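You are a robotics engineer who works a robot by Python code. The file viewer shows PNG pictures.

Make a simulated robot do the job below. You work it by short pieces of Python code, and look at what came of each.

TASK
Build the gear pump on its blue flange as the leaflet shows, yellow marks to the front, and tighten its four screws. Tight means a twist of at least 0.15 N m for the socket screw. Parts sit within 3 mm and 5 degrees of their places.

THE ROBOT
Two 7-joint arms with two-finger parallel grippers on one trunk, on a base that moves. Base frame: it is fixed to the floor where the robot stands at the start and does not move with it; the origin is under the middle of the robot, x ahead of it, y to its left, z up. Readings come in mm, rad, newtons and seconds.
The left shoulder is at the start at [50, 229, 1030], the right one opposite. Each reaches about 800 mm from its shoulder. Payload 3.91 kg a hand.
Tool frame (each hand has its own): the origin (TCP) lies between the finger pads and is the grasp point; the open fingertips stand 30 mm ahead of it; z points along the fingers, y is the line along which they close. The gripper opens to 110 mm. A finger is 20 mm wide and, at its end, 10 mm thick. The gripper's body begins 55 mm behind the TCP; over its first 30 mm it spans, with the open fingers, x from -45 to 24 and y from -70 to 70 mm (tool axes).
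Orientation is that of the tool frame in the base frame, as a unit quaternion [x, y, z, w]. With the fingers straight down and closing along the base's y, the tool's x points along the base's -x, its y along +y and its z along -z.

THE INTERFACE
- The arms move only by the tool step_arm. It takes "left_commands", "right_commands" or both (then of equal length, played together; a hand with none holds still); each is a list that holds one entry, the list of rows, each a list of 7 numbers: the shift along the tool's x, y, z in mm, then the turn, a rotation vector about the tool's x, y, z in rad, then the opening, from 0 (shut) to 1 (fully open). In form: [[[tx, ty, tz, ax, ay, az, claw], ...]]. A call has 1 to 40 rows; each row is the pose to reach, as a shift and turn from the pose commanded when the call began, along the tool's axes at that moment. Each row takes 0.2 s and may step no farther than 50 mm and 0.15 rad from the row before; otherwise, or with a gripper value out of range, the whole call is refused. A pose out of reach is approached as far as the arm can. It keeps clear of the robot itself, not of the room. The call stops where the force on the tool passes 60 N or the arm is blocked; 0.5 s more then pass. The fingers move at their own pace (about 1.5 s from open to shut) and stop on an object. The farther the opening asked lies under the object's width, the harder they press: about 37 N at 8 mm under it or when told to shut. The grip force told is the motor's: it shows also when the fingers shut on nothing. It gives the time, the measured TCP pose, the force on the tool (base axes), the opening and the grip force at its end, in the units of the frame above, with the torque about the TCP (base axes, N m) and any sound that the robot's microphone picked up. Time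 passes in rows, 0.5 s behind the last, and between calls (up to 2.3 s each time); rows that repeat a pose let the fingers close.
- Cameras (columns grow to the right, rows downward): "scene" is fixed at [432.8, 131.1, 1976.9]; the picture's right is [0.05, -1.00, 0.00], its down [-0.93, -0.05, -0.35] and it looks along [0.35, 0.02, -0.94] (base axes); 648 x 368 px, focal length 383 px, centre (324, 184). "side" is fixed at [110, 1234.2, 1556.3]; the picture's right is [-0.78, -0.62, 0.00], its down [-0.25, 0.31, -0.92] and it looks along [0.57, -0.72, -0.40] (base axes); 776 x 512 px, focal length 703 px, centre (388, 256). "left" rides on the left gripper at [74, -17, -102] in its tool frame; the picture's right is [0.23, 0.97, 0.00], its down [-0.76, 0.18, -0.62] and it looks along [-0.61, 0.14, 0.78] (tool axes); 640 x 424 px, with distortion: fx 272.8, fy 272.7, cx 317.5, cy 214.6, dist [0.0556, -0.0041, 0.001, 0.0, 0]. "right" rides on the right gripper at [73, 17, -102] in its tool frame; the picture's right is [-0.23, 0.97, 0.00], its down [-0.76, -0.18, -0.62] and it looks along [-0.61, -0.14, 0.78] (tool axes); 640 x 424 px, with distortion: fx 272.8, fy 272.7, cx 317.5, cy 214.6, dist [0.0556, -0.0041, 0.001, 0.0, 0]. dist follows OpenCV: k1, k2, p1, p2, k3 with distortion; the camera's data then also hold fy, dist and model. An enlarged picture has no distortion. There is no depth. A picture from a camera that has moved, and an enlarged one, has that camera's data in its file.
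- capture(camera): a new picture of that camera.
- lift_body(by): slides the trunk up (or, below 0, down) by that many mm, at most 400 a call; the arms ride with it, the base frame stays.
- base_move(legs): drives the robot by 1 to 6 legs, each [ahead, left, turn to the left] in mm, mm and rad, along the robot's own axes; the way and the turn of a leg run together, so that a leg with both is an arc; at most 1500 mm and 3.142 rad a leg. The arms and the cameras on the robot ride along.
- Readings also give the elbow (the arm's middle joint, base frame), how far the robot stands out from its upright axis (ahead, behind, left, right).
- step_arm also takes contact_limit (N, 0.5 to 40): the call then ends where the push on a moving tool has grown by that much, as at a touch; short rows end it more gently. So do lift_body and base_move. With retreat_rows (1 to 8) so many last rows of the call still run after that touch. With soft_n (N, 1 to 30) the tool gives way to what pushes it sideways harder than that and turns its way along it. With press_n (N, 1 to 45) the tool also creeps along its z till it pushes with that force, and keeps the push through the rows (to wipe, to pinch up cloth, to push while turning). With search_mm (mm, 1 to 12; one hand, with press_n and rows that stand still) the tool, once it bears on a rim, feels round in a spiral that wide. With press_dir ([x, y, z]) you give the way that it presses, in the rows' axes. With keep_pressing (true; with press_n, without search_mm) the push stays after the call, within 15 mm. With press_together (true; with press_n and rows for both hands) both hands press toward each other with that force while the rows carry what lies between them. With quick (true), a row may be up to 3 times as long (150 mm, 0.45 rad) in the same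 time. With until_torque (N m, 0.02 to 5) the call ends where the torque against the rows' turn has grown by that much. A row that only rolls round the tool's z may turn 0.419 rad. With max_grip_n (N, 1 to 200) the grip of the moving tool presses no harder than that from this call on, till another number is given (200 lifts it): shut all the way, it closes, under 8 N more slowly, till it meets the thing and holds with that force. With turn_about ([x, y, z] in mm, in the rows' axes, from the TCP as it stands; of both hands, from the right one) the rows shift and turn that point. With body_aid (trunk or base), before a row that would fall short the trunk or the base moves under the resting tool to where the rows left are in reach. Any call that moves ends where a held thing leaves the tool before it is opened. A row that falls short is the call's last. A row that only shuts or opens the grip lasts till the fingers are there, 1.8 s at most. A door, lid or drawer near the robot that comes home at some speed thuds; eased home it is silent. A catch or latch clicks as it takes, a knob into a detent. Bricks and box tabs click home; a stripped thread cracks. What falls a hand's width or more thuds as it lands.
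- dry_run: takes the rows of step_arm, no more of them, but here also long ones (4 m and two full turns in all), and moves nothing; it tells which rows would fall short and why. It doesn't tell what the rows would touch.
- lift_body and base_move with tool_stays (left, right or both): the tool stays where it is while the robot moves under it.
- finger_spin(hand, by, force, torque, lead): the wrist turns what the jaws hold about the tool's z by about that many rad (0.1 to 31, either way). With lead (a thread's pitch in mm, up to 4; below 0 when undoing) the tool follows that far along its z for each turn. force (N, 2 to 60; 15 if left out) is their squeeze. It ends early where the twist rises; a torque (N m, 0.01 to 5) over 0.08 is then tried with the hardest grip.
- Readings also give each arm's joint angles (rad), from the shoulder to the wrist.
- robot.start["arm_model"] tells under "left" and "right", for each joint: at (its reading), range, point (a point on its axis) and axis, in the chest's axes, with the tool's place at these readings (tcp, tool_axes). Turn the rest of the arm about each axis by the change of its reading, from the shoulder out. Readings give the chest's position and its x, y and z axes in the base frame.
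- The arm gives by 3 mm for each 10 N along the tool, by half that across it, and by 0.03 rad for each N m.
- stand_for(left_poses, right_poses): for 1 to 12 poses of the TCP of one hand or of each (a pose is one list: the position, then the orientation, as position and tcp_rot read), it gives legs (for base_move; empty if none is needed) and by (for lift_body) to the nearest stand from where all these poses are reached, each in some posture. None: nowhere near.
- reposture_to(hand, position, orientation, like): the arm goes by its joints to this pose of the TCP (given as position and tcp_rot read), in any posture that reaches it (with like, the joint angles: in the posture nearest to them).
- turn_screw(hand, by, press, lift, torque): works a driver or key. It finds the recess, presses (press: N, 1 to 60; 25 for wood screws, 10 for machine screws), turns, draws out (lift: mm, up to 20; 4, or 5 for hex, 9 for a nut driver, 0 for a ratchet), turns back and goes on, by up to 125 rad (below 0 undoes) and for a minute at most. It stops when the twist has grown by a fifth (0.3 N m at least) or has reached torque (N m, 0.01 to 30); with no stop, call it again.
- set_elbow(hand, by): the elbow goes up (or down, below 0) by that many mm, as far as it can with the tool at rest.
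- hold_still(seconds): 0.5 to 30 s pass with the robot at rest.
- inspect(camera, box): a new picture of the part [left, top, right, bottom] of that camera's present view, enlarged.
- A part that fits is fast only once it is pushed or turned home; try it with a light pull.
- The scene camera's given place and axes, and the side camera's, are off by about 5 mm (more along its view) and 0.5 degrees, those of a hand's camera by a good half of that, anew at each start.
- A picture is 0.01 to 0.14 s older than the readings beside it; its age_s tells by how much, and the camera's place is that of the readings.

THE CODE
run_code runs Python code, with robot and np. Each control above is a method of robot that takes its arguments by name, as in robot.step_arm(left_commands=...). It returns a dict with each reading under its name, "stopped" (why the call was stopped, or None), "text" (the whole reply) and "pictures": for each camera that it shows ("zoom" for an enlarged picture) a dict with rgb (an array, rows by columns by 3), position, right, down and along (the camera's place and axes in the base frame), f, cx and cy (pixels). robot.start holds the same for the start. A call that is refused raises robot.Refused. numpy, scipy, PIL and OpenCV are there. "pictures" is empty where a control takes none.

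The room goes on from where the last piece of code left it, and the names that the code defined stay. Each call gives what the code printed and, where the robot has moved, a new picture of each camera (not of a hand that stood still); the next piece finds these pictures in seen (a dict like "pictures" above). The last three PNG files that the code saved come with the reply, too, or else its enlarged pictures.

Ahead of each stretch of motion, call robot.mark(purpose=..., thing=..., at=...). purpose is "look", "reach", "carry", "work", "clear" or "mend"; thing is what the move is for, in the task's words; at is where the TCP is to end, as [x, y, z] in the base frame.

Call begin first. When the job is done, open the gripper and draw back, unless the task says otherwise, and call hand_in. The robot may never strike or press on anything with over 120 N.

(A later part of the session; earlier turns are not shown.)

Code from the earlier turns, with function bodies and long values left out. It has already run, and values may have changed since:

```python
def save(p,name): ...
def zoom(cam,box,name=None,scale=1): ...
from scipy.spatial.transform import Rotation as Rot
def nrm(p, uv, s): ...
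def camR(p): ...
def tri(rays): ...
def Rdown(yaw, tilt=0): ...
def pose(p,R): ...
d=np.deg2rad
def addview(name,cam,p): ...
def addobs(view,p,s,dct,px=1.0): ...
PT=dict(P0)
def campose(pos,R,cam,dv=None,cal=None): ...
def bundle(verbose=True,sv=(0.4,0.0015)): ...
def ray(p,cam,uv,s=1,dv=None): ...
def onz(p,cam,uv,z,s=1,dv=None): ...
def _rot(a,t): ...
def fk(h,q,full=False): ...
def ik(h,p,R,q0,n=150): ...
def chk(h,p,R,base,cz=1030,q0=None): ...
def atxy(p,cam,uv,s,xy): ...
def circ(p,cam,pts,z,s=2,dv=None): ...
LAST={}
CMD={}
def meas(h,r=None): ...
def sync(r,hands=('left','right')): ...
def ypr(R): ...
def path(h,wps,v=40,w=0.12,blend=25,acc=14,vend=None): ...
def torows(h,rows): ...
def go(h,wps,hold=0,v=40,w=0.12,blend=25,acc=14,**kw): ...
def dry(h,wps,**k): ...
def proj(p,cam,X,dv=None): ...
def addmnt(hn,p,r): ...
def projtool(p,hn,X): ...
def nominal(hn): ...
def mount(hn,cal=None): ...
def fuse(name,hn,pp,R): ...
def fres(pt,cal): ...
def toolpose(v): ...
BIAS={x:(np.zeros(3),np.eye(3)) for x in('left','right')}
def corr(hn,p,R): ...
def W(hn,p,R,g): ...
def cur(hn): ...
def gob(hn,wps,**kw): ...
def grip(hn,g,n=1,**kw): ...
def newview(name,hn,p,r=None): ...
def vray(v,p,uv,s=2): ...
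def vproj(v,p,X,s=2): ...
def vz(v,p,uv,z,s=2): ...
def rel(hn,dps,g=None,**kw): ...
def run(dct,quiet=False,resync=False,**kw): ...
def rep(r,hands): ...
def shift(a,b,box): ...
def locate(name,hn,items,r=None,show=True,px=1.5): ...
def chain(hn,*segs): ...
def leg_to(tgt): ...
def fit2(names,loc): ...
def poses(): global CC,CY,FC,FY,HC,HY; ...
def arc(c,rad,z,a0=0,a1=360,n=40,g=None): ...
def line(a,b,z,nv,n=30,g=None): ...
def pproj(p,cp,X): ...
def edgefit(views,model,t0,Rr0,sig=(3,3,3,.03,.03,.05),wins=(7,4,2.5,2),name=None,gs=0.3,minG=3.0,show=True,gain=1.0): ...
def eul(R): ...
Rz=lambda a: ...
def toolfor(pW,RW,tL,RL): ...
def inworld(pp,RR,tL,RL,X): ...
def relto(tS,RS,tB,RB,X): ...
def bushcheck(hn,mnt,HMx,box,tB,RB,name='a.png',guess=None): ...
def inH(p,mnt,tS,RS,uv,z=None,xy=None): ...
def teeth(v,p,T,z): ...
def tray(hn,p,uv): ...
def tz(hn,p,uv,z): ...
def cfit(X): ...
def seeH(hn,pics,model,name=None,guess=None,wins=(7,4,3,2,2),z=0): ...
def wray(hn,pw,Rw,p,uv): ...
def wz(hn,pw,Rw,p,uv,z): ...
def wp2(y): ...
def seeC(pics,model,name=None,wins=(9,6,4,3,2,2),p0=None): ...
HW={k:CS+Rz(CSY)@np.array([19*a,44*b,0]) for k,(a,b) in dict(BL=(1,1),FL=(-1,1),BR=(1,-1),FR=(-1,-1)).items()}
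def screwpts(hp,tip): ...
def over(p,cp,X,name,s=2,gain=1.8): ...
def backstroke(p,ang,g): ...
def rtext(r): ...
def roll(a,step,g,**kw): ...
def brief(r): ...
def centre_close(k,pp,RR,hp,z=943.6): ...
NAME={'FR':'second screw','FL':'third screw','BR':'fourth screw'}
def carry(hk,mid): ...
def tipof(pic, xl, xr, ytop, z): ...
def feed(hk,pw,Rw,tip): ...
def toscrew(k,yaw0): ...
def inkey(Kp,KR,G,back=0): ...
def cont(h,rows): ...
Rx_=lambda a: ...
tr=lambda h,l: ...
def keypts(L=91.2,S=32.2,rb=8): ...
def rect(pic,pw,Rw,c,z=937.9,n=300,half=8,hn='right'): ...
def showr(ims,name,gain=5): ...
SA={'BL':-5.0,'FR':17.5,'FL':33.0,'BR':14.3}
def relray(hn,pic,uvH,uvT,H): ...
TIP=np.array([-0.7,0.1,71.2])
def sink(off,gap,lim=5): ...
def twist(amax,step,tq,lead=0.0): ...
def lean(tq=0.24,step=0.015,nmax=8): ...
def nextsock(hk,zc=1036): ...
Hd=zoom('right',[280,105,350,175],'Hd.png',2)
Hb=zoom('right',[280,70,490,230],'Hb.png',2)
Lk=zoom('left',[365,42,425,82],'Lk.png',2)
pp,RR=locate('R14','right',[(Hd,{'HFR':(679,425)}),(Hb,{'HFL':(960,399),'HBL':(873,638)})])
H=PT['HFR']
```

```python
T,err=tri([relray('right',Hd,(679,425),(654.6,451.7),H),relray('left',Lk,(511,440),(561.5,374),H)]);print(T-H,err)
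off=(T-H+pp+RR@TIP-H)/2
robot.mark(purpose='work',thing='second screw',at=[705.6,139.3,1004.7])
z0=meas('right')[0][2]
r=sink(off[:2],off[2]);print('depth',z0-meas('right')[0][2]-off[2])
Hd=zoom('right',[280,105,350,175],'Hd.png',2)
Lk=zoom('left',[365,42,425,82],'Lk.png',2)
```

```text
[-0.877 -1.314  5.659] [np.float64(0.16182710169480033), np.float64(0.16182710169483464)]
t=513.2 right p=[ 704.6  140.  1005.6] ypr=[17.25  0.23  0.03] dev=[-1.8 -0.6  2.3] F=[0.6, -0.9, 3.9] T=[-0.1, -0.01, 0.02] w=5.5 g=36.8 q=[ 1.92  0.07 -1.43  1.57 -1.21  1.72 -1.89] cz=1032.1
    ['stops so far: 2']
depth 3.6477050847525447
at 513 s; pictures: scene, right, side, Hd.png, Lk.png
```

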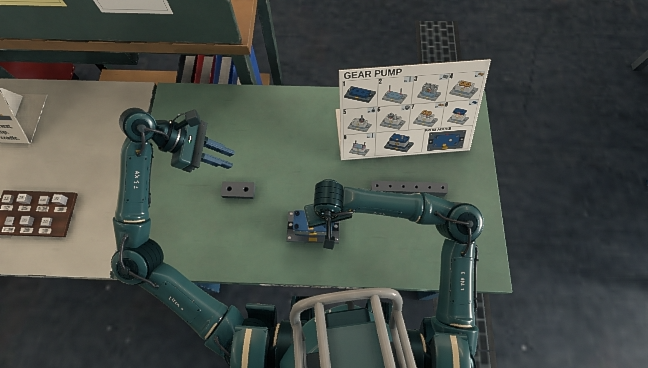

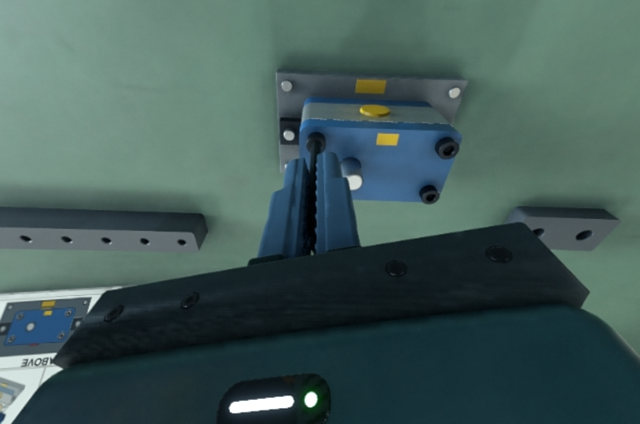

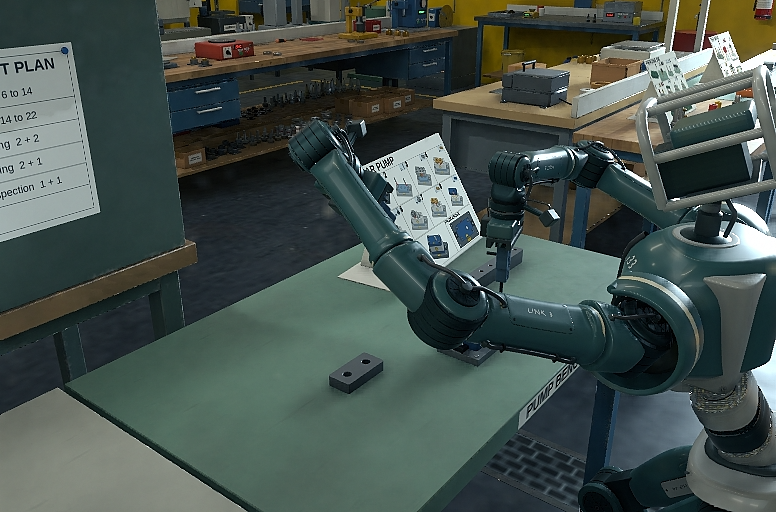

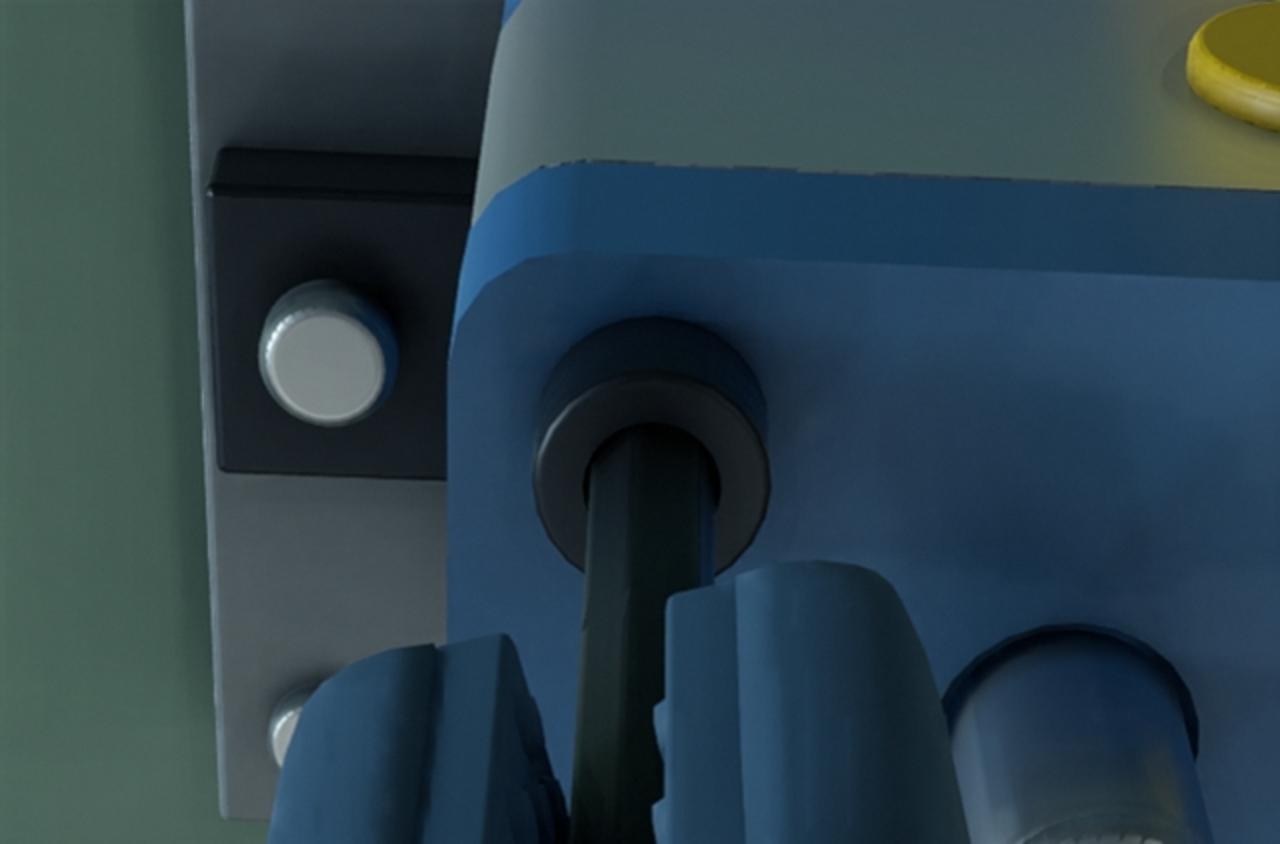

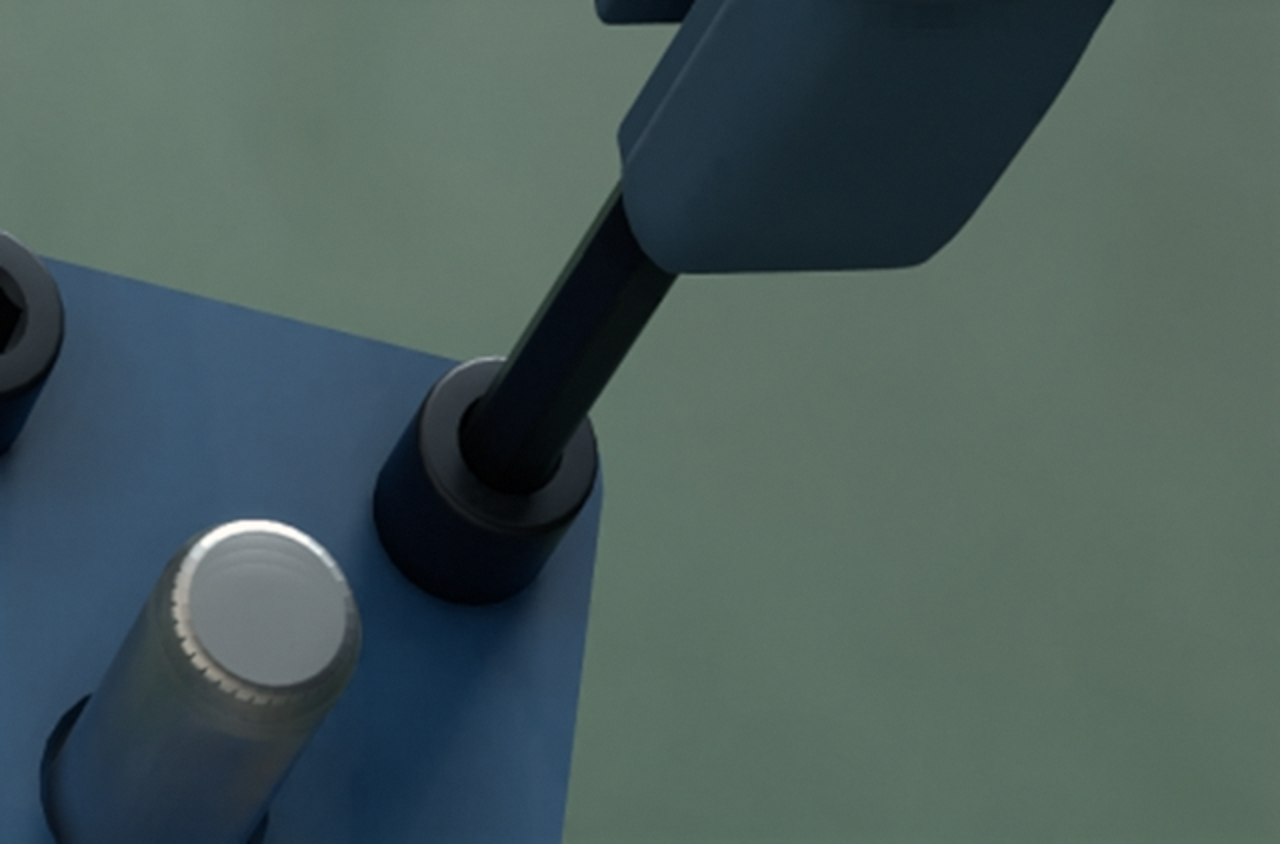

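```python
r=twist(2.0,0.05,0.25)
if r['stopped']:
    sync(r,('right',)); r=lean()
Hd=zoom('right',[265,105,365,255],'Hd.png',2)
Lk=zoom('left',[335,40,425,135],'Lk.png',2)
```

```text
turned 1.575
t: 520.4
right_position: [706.7, 140.3, 1004.8]
right_tcp_rot: [0.595, 0.804, -0.001, -0.001]
right_wrist_force: [-1.3, 0.8, 0.2]
right_ft_torque: [0.03, 0.0, 0.08]
right_gripper_width: 5.5
right_finger_force: 36.6
right_joint angles: [2.075, 0.072, -1.599, 1.571, -1.065, 1.581, -0.386]
right_elbow: [662.7, -155.8, 1181.7]
right joints allow a turn about the tool's z of: [4.014, -2.618]
stops so far: 2
stopped in row 33 (right hand): the torque grew by the amount asked; the commanded pose is now the measured one
521.0 [706.7, 140.3, 1004.8] yaw [-73.4   0.   -0.3] F [0.3, -0.5, 0.1] T [-0.01, -0.02, 0.17] w 5.5 37.3 q7 -0.379 None
521.4 [706.7, 140.3, 1004.8] yaw [-74.   -0.   -0.3] F [0.6, -0.5, -0.1] T [0.0, 0.02, 0.25] w 5.5 36.8 q7 -0.37 None
521.9 [706.7, 140.3, 1004.8] yaw [-74.1  -0.   -0.3] F [0.9, 0.8, 0.0] T [0.01, 0.02, 0.22] w 5.5 37.2 q7 -0.37 None
at 522 s; pictures: scene, right, side, Hd.png, Lk.png
```

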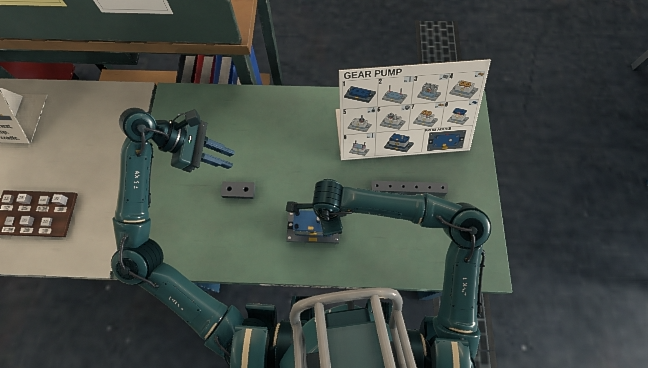

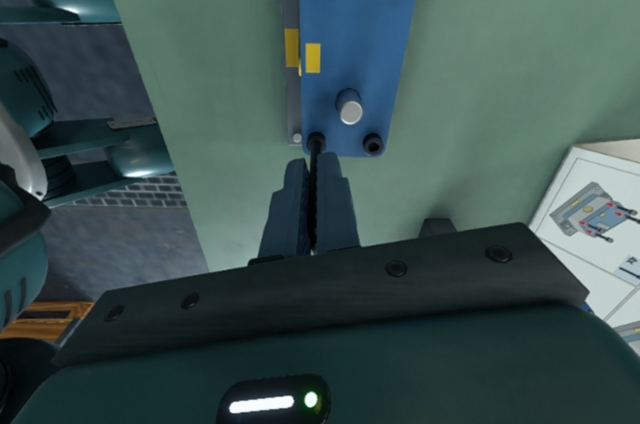

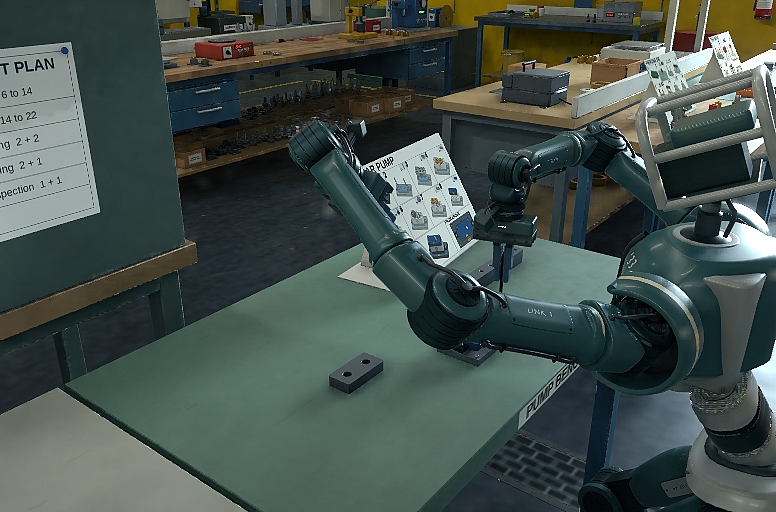

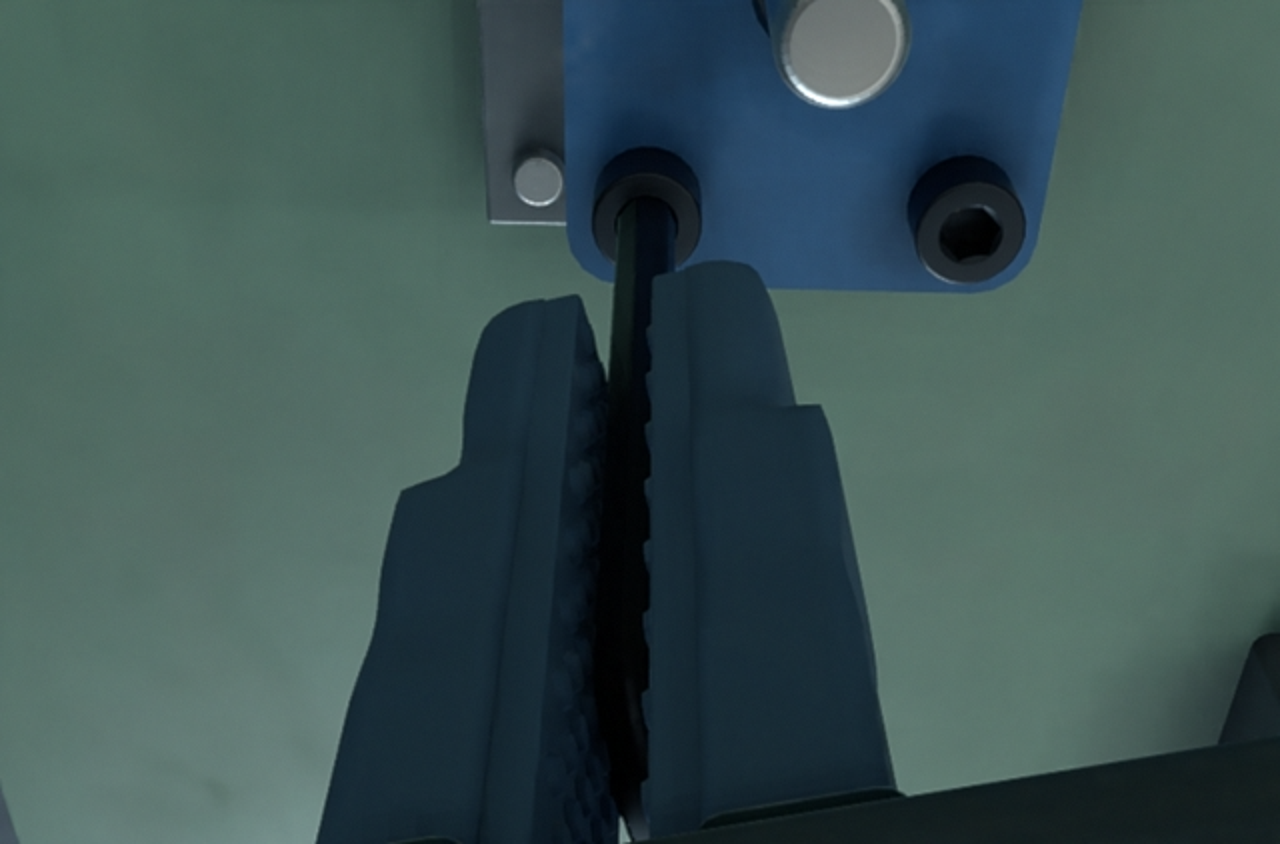

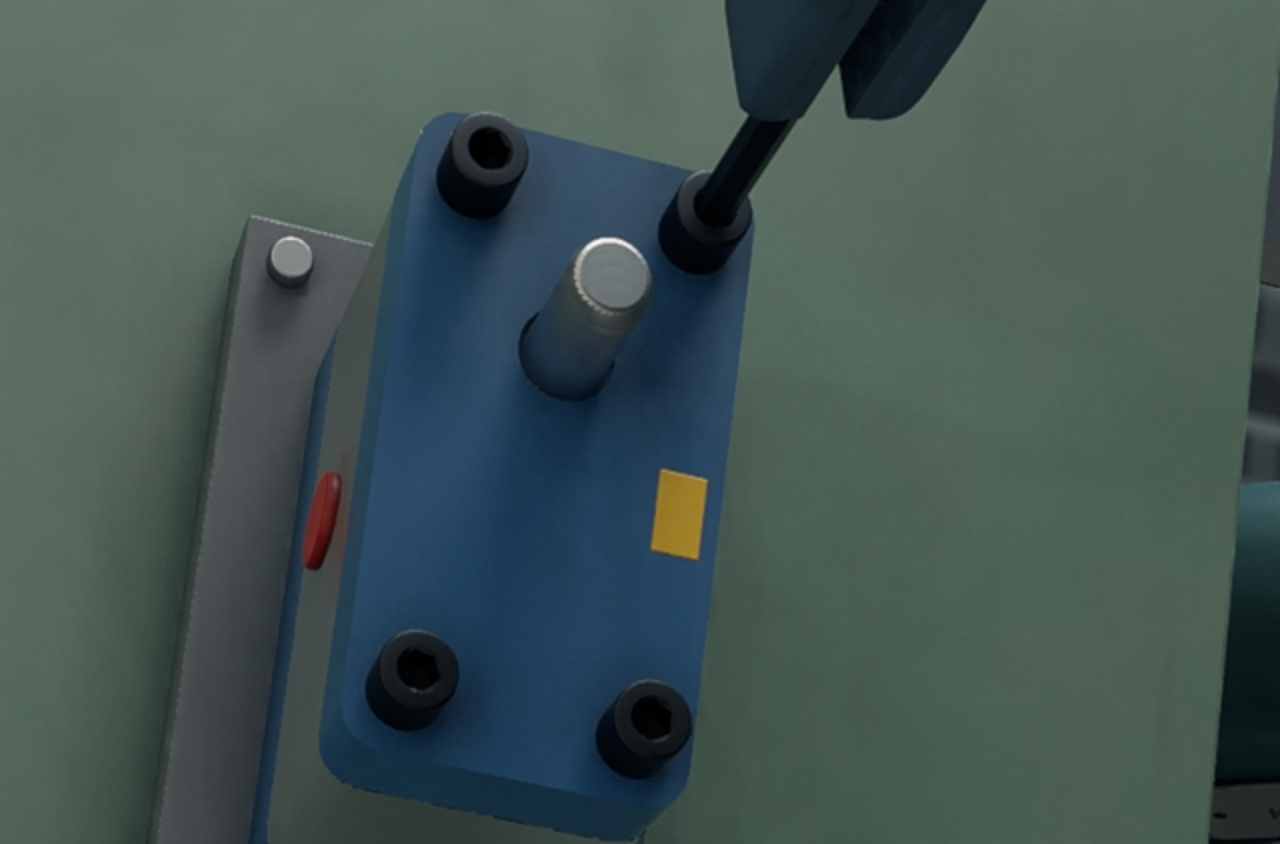

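```python
r=lean(tq=0.28,nmax=3)
SA['FL']=-27.0
r=nextsock('FL',zc=1034)
Hd=zoom('right',[280,105,350,175],'Hd.png',2)
Hb=zoom('right',[160,80,370,250],'Hb.png',2)
Lk=zoom('left',[350,98,410,138],'Lk.png',2)
```

```text
522.3 [706.7, 140.3, 1004.8] yaw [-74.7   0.   -0.3] F [0.5, 0.1, -0.1] T [-0.03, 0.03, 0.28] w 5.5 36.8 q7 -0.354 None
522.8 [706.7, 140.3, 1004.8] yaw [-74.9   0.   -0.3] F [-0.1, 0.0, -0.6] T [0.01, 0.01, 0.28] w 5.5 36.9 q7 -0.353 None
[[707.0, 140.0, 934.0], [707.0, 140.0, 937.0], [707.0, 140.0, 942.0], [707.0, 142.0, 949.0], [707.0, 148.0, 962.0], [706.0, 163.0, 964.0], [706.0, 178.0, 965.0], [705.0, 194.0, 964.0], [705.0, 209.0, 962.0], [705.0, 221.0, 958.0], [704.0, 226.0, 949.0], [704.0, 227.0, 944.0]]
every row is in reach
t=525.4 right p=[ 703.4  228.3 1013.5] ypr=[-26.82   0.06  -0.25] dev=[-0.3  0.6 -1.6] F=[0.2, -0.3, -0.6] T=[0.02, -0.03, 0.0] w=5.5 g=36.9 q=[ 2.   -0.22 -1.48  1.23 -1.16  1.7  -1.18] cz=1032.3
    ['stops so far: 2']
at 525 s; pictures: scene, right, side, Hd.png, Hb.png, Lk.png
```

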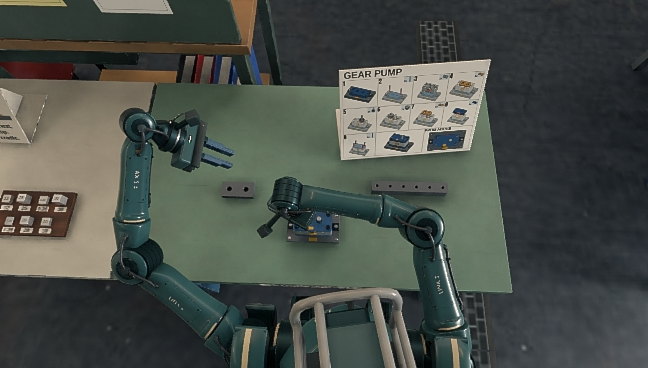

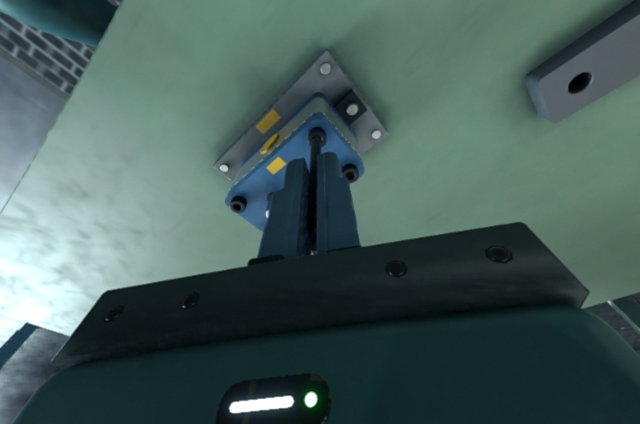

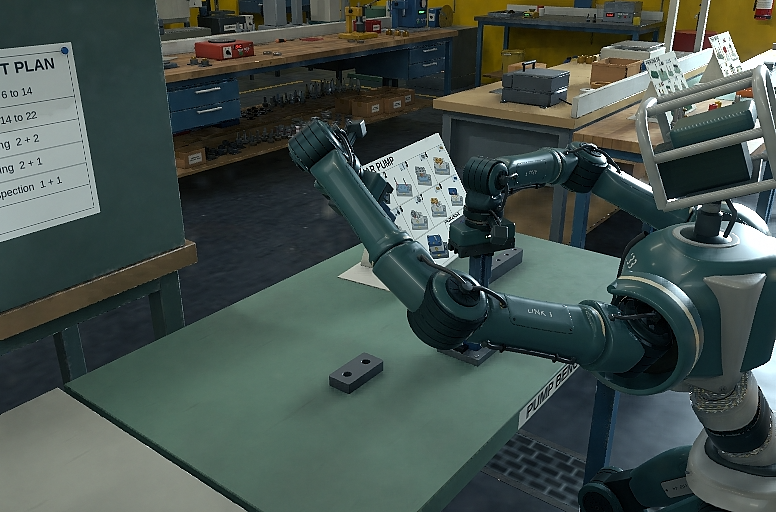

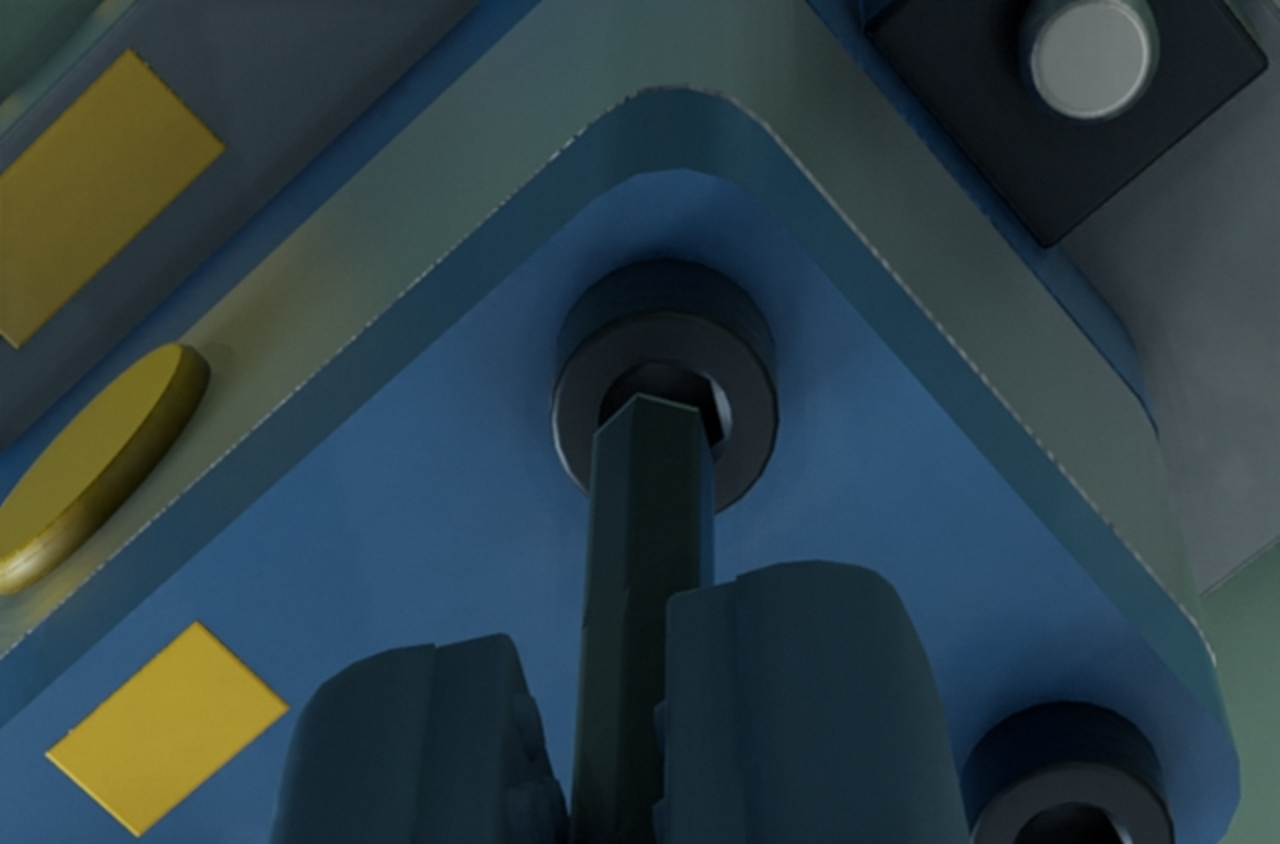

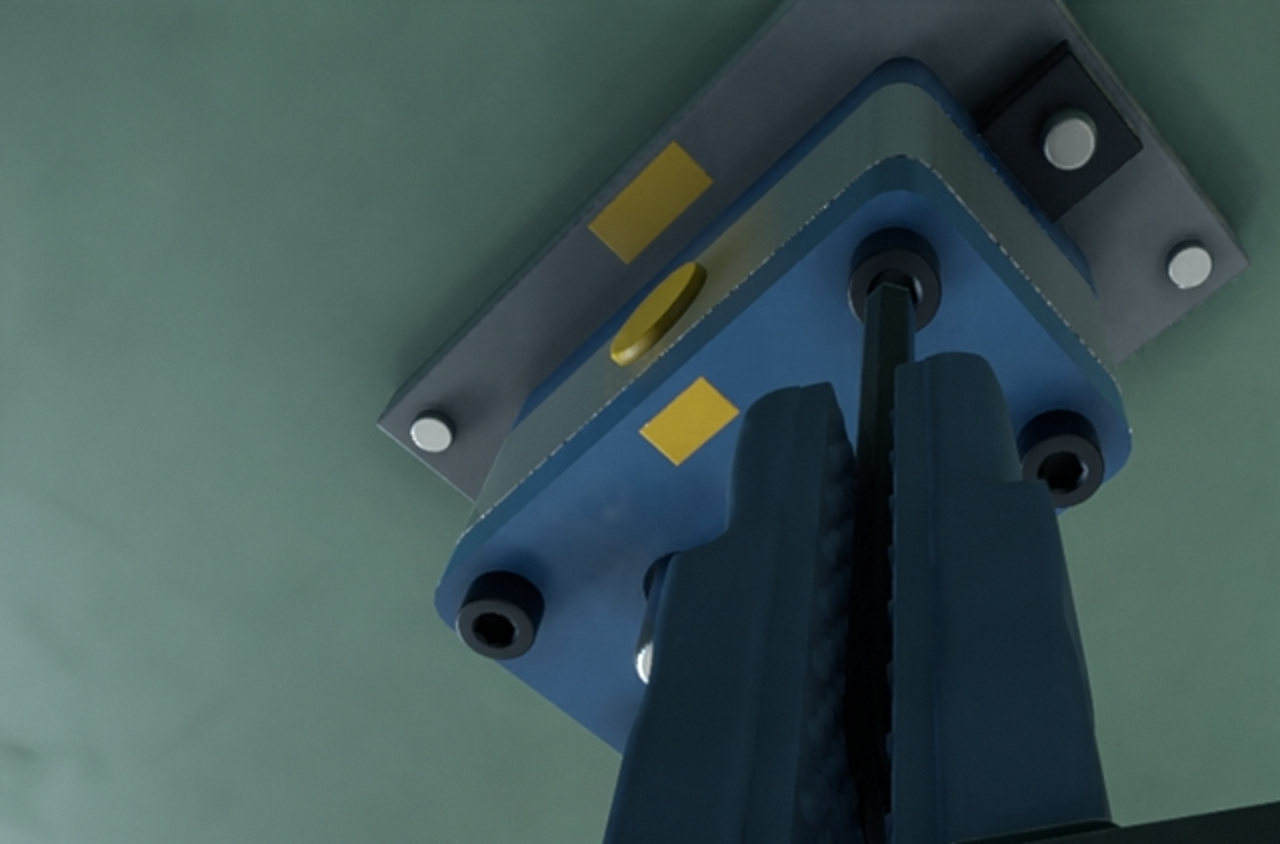

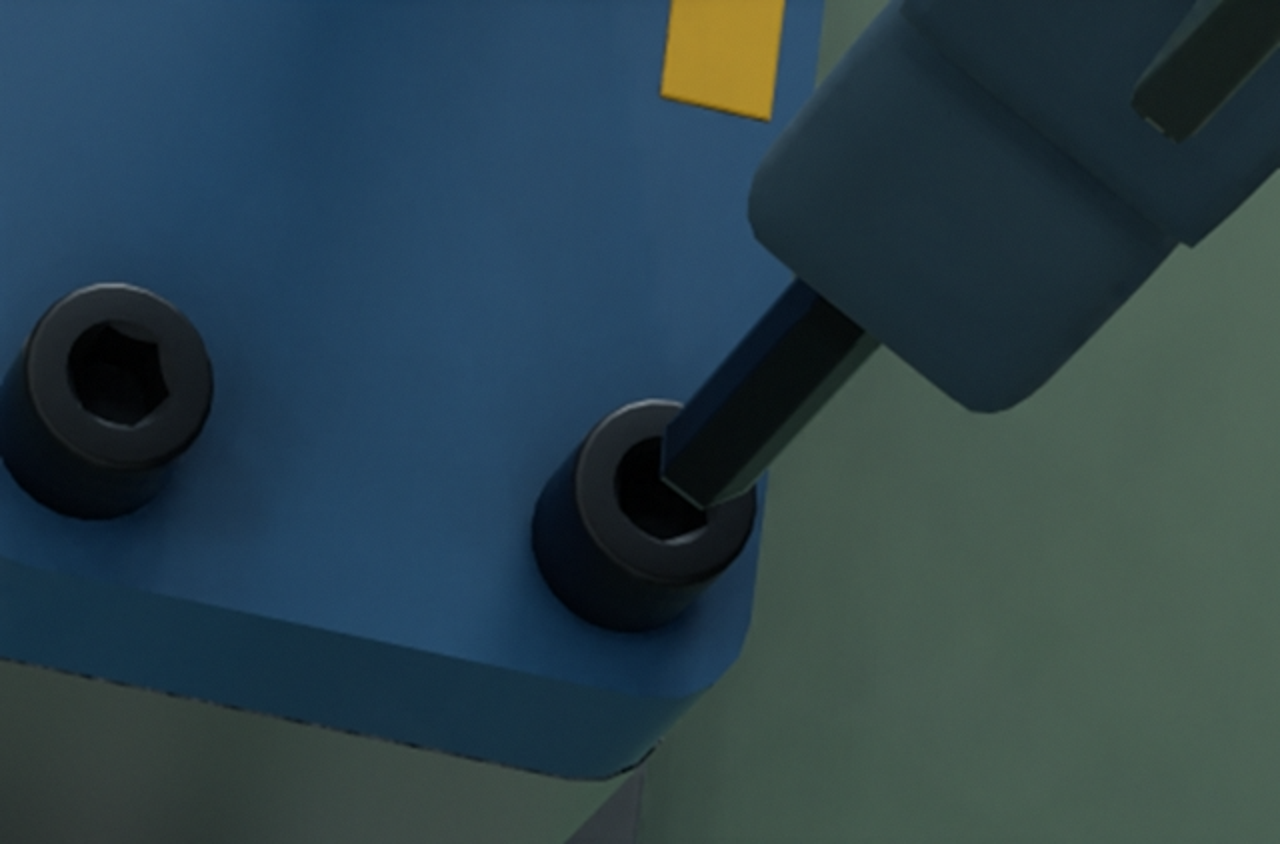

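```python
PT['HFR'][2]=938.4
H=PT['HFL']
pp,RR=locate('R15','right',[(Hd,{'HFL':(665.5,417)}),(Hb,{'HFR':(494,629),'HBL':(1063,470)})])
T,err=tri([relray('right',Hd,(665.5,417),(654.4,450.7),H),relray('left',Lk,(666,489),(706,461.5),H)]);print(T-H,err,pp+RR@TIP-H)
off=(T-H+pp+RR@TIP-H)/2
robot.mark(purpose='work',thing='third screw',at=[703.7,227.7,1005.0])
z0=meas('right')[0][2]
r=sink(off[:2],off[2]);print('depth',z0-meas('right')[0][2]-off[2])
Hd=zoom('right',[280,105,350,175],'Hd.png',2)
Lk=zoom('left',[350,98,410,138],'Lk.png',2)
```

```text
R15 tool [ 703.51  227.24 1014.4 ] [-26.89   0.06  -0.2 ] dv [ 0.31 -0.61  0.1 ] [-0.01 -0.02 -0.02] res px {'HFL': [0.2, -0.2], 'HFR': [0.4, -0.4], 'HBL': [-1.1, 1.5]}
[-0.684 -0.01   5.185] [np.float64(0.268516119805993), np.float64(0.2685161198058748)] [-0.408 -0.6    4.354]
t=527.4 right p=[ 704.   229.3 1005.7] ypr=[-26.96  -0.08  -0.33] dev=[-0.3  1.3  1.4] F=[1.0, -0.8, 3.9] T=[-0.08, -0.05, -0.01] w=5.5 g=37.1 q=[ 1.99 -0.22 -1.5   1.24 -1.17  1.68 -1.18] cz=1032.4
    ['stops so far: 2']
depth 3.0304005203819884
at 527 s; pictures: scene, right, side, Hd.png, Lk.png
```

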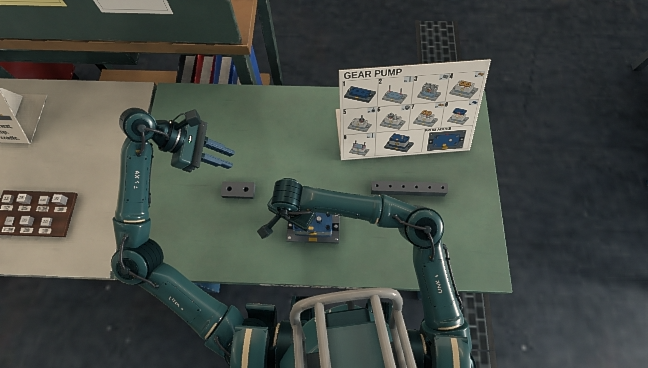

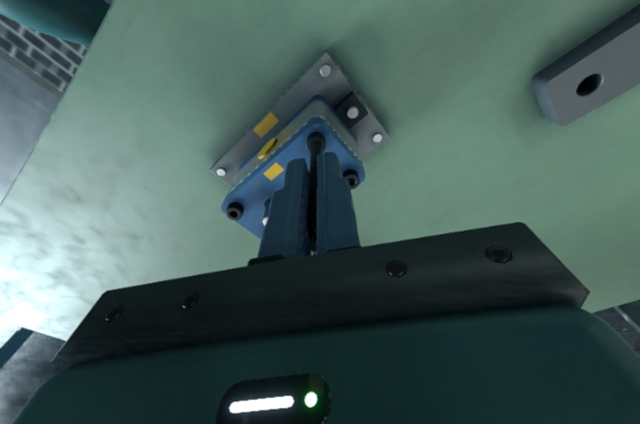

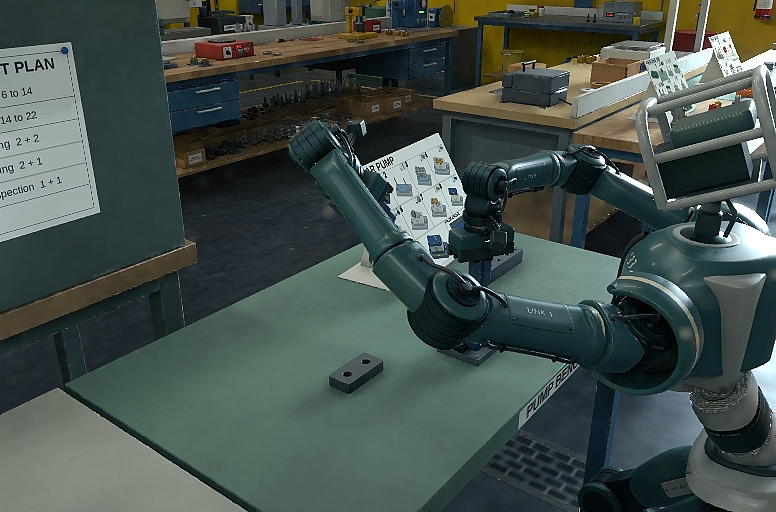

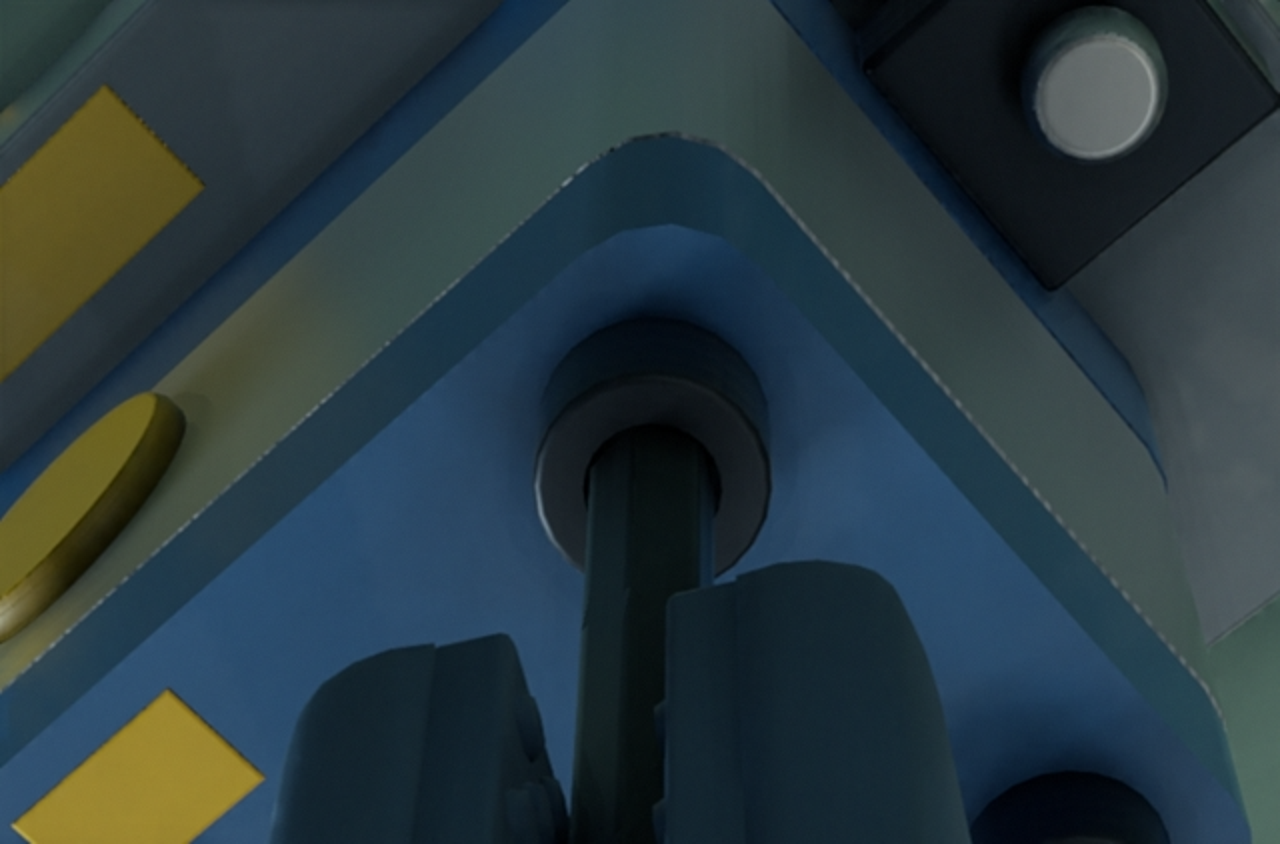

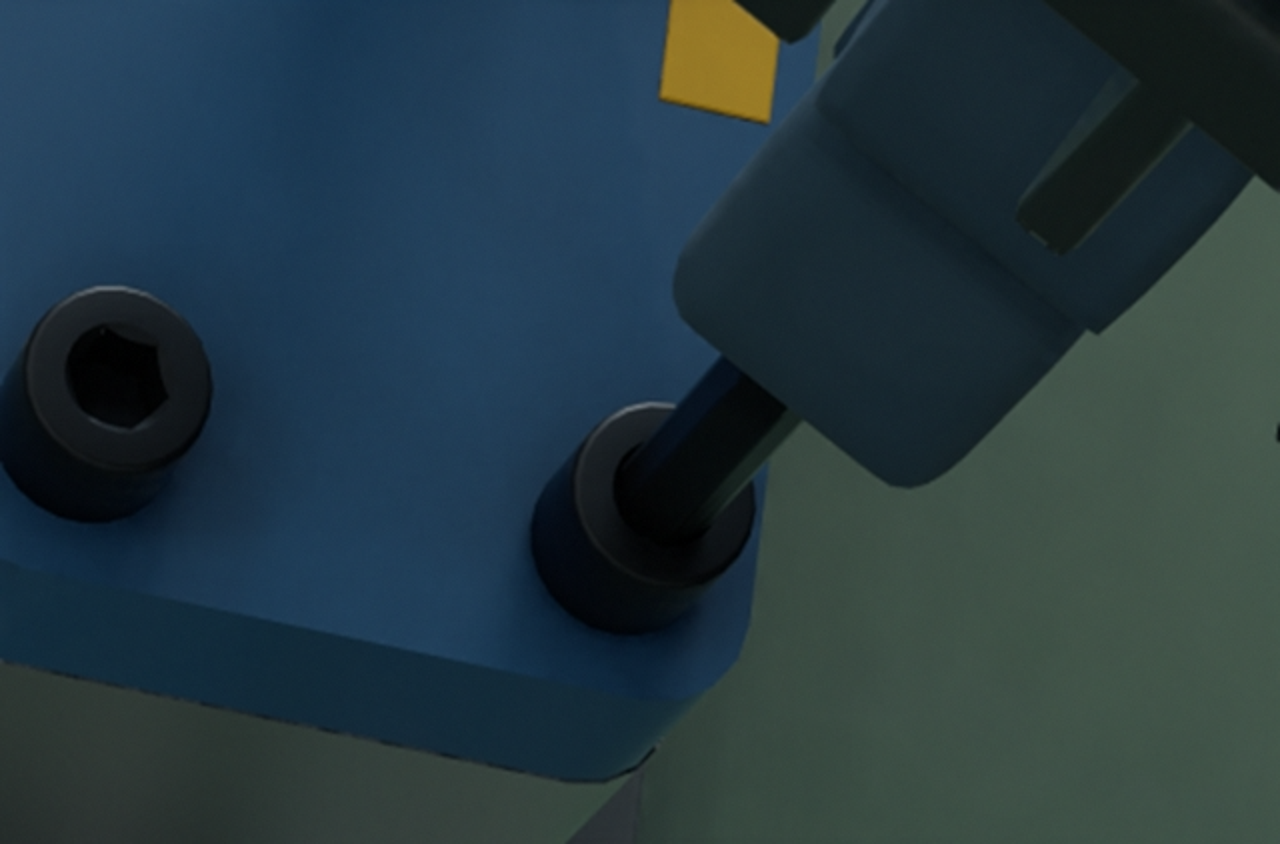

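```python
def twist2(angs,tq):
    p_,R_=CMD['right'];yA=ypr(meas('right')[1])[0]
    rows=[[0,0,0,0,0,float(a),0.0] for a in angs]
    r=robot.step_arm(right_commands=[rows],until_torque=tq,turn_about=TIP.tolist());LAST['r']=r
    pm,Rm=meas('right');a=(d(yA-ypr(Rm)[0])+0.3)%(2*np.pi)-0.3
    Rn=R_@Rz(angs[-1]);CMD['right']=(p_+R_@TIP-Rn@TIP,Rn)
    if r['stopped']: sync(r,('right',))
    print('turned',round(a,3));rtext(r);return r
angs=np.cumsum([0.07]+[0.14]*15+[0.09]+[0.05]*23)
r=twist2(angs,0.25)
if r['stopped']: r=lean(tq=0.27,step=0.018)
Hd=zoom('right',[265,105,365,255],'Hd.png',2)
Lk=zoom('left',[335,40,425,135],'Lk.png',2)
```

```text
turned 3.18
t: 535.5
right_position: [704.8, 228.2, 1005.0]
right_tcp_rot: [0.968, -0.252, 0.0, -0.002]
right_wrist_force: [0.1, -0.4, 0.7]
right_ft_torque: [0.0, -0.02, 0.06]
right_gripper_width: 5.5
right_finger_force: 36.8
right_joint angles: [2.342, -0.262, -1.908, 1.253, -0.677, 1.389, 1.794]
right_elbow: [609.2, -55.8, 1234.9]
right joints allow a turn about the tool's z of: [1.396, -5.061]
stops so far: 2
stopped in row 36 (right hand): the torque grew by the amount asked; the commanded pose is now the measured one
535.9 [704.8, 228.2, 1005.0] yaw [150.5   0.1  -0.3] F [1.4, -0.1, 1.2] T [0.02, -0.03, 0.22] w 5.5 37.1 q7 1.799 None
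536.4 [704.7, 228.2, 1005.0] yaw [149.4   0.1  -0.3] F [0.7, -0.1, 0.8] T [0.0, -0.02, 0.3] w 5.5 37.4 q7 1.813 None
536.9 [704.7, 228.2, 1005.0] yaw [149.3   0.   -0.3] F [0.8, -0.3, 0.6] T [0.05, -0.03, 0.25] w 5.5 37.1 q7 1.815 None
at 537 s; pictures: scene, right, side, Hd.png, Lk.png
```

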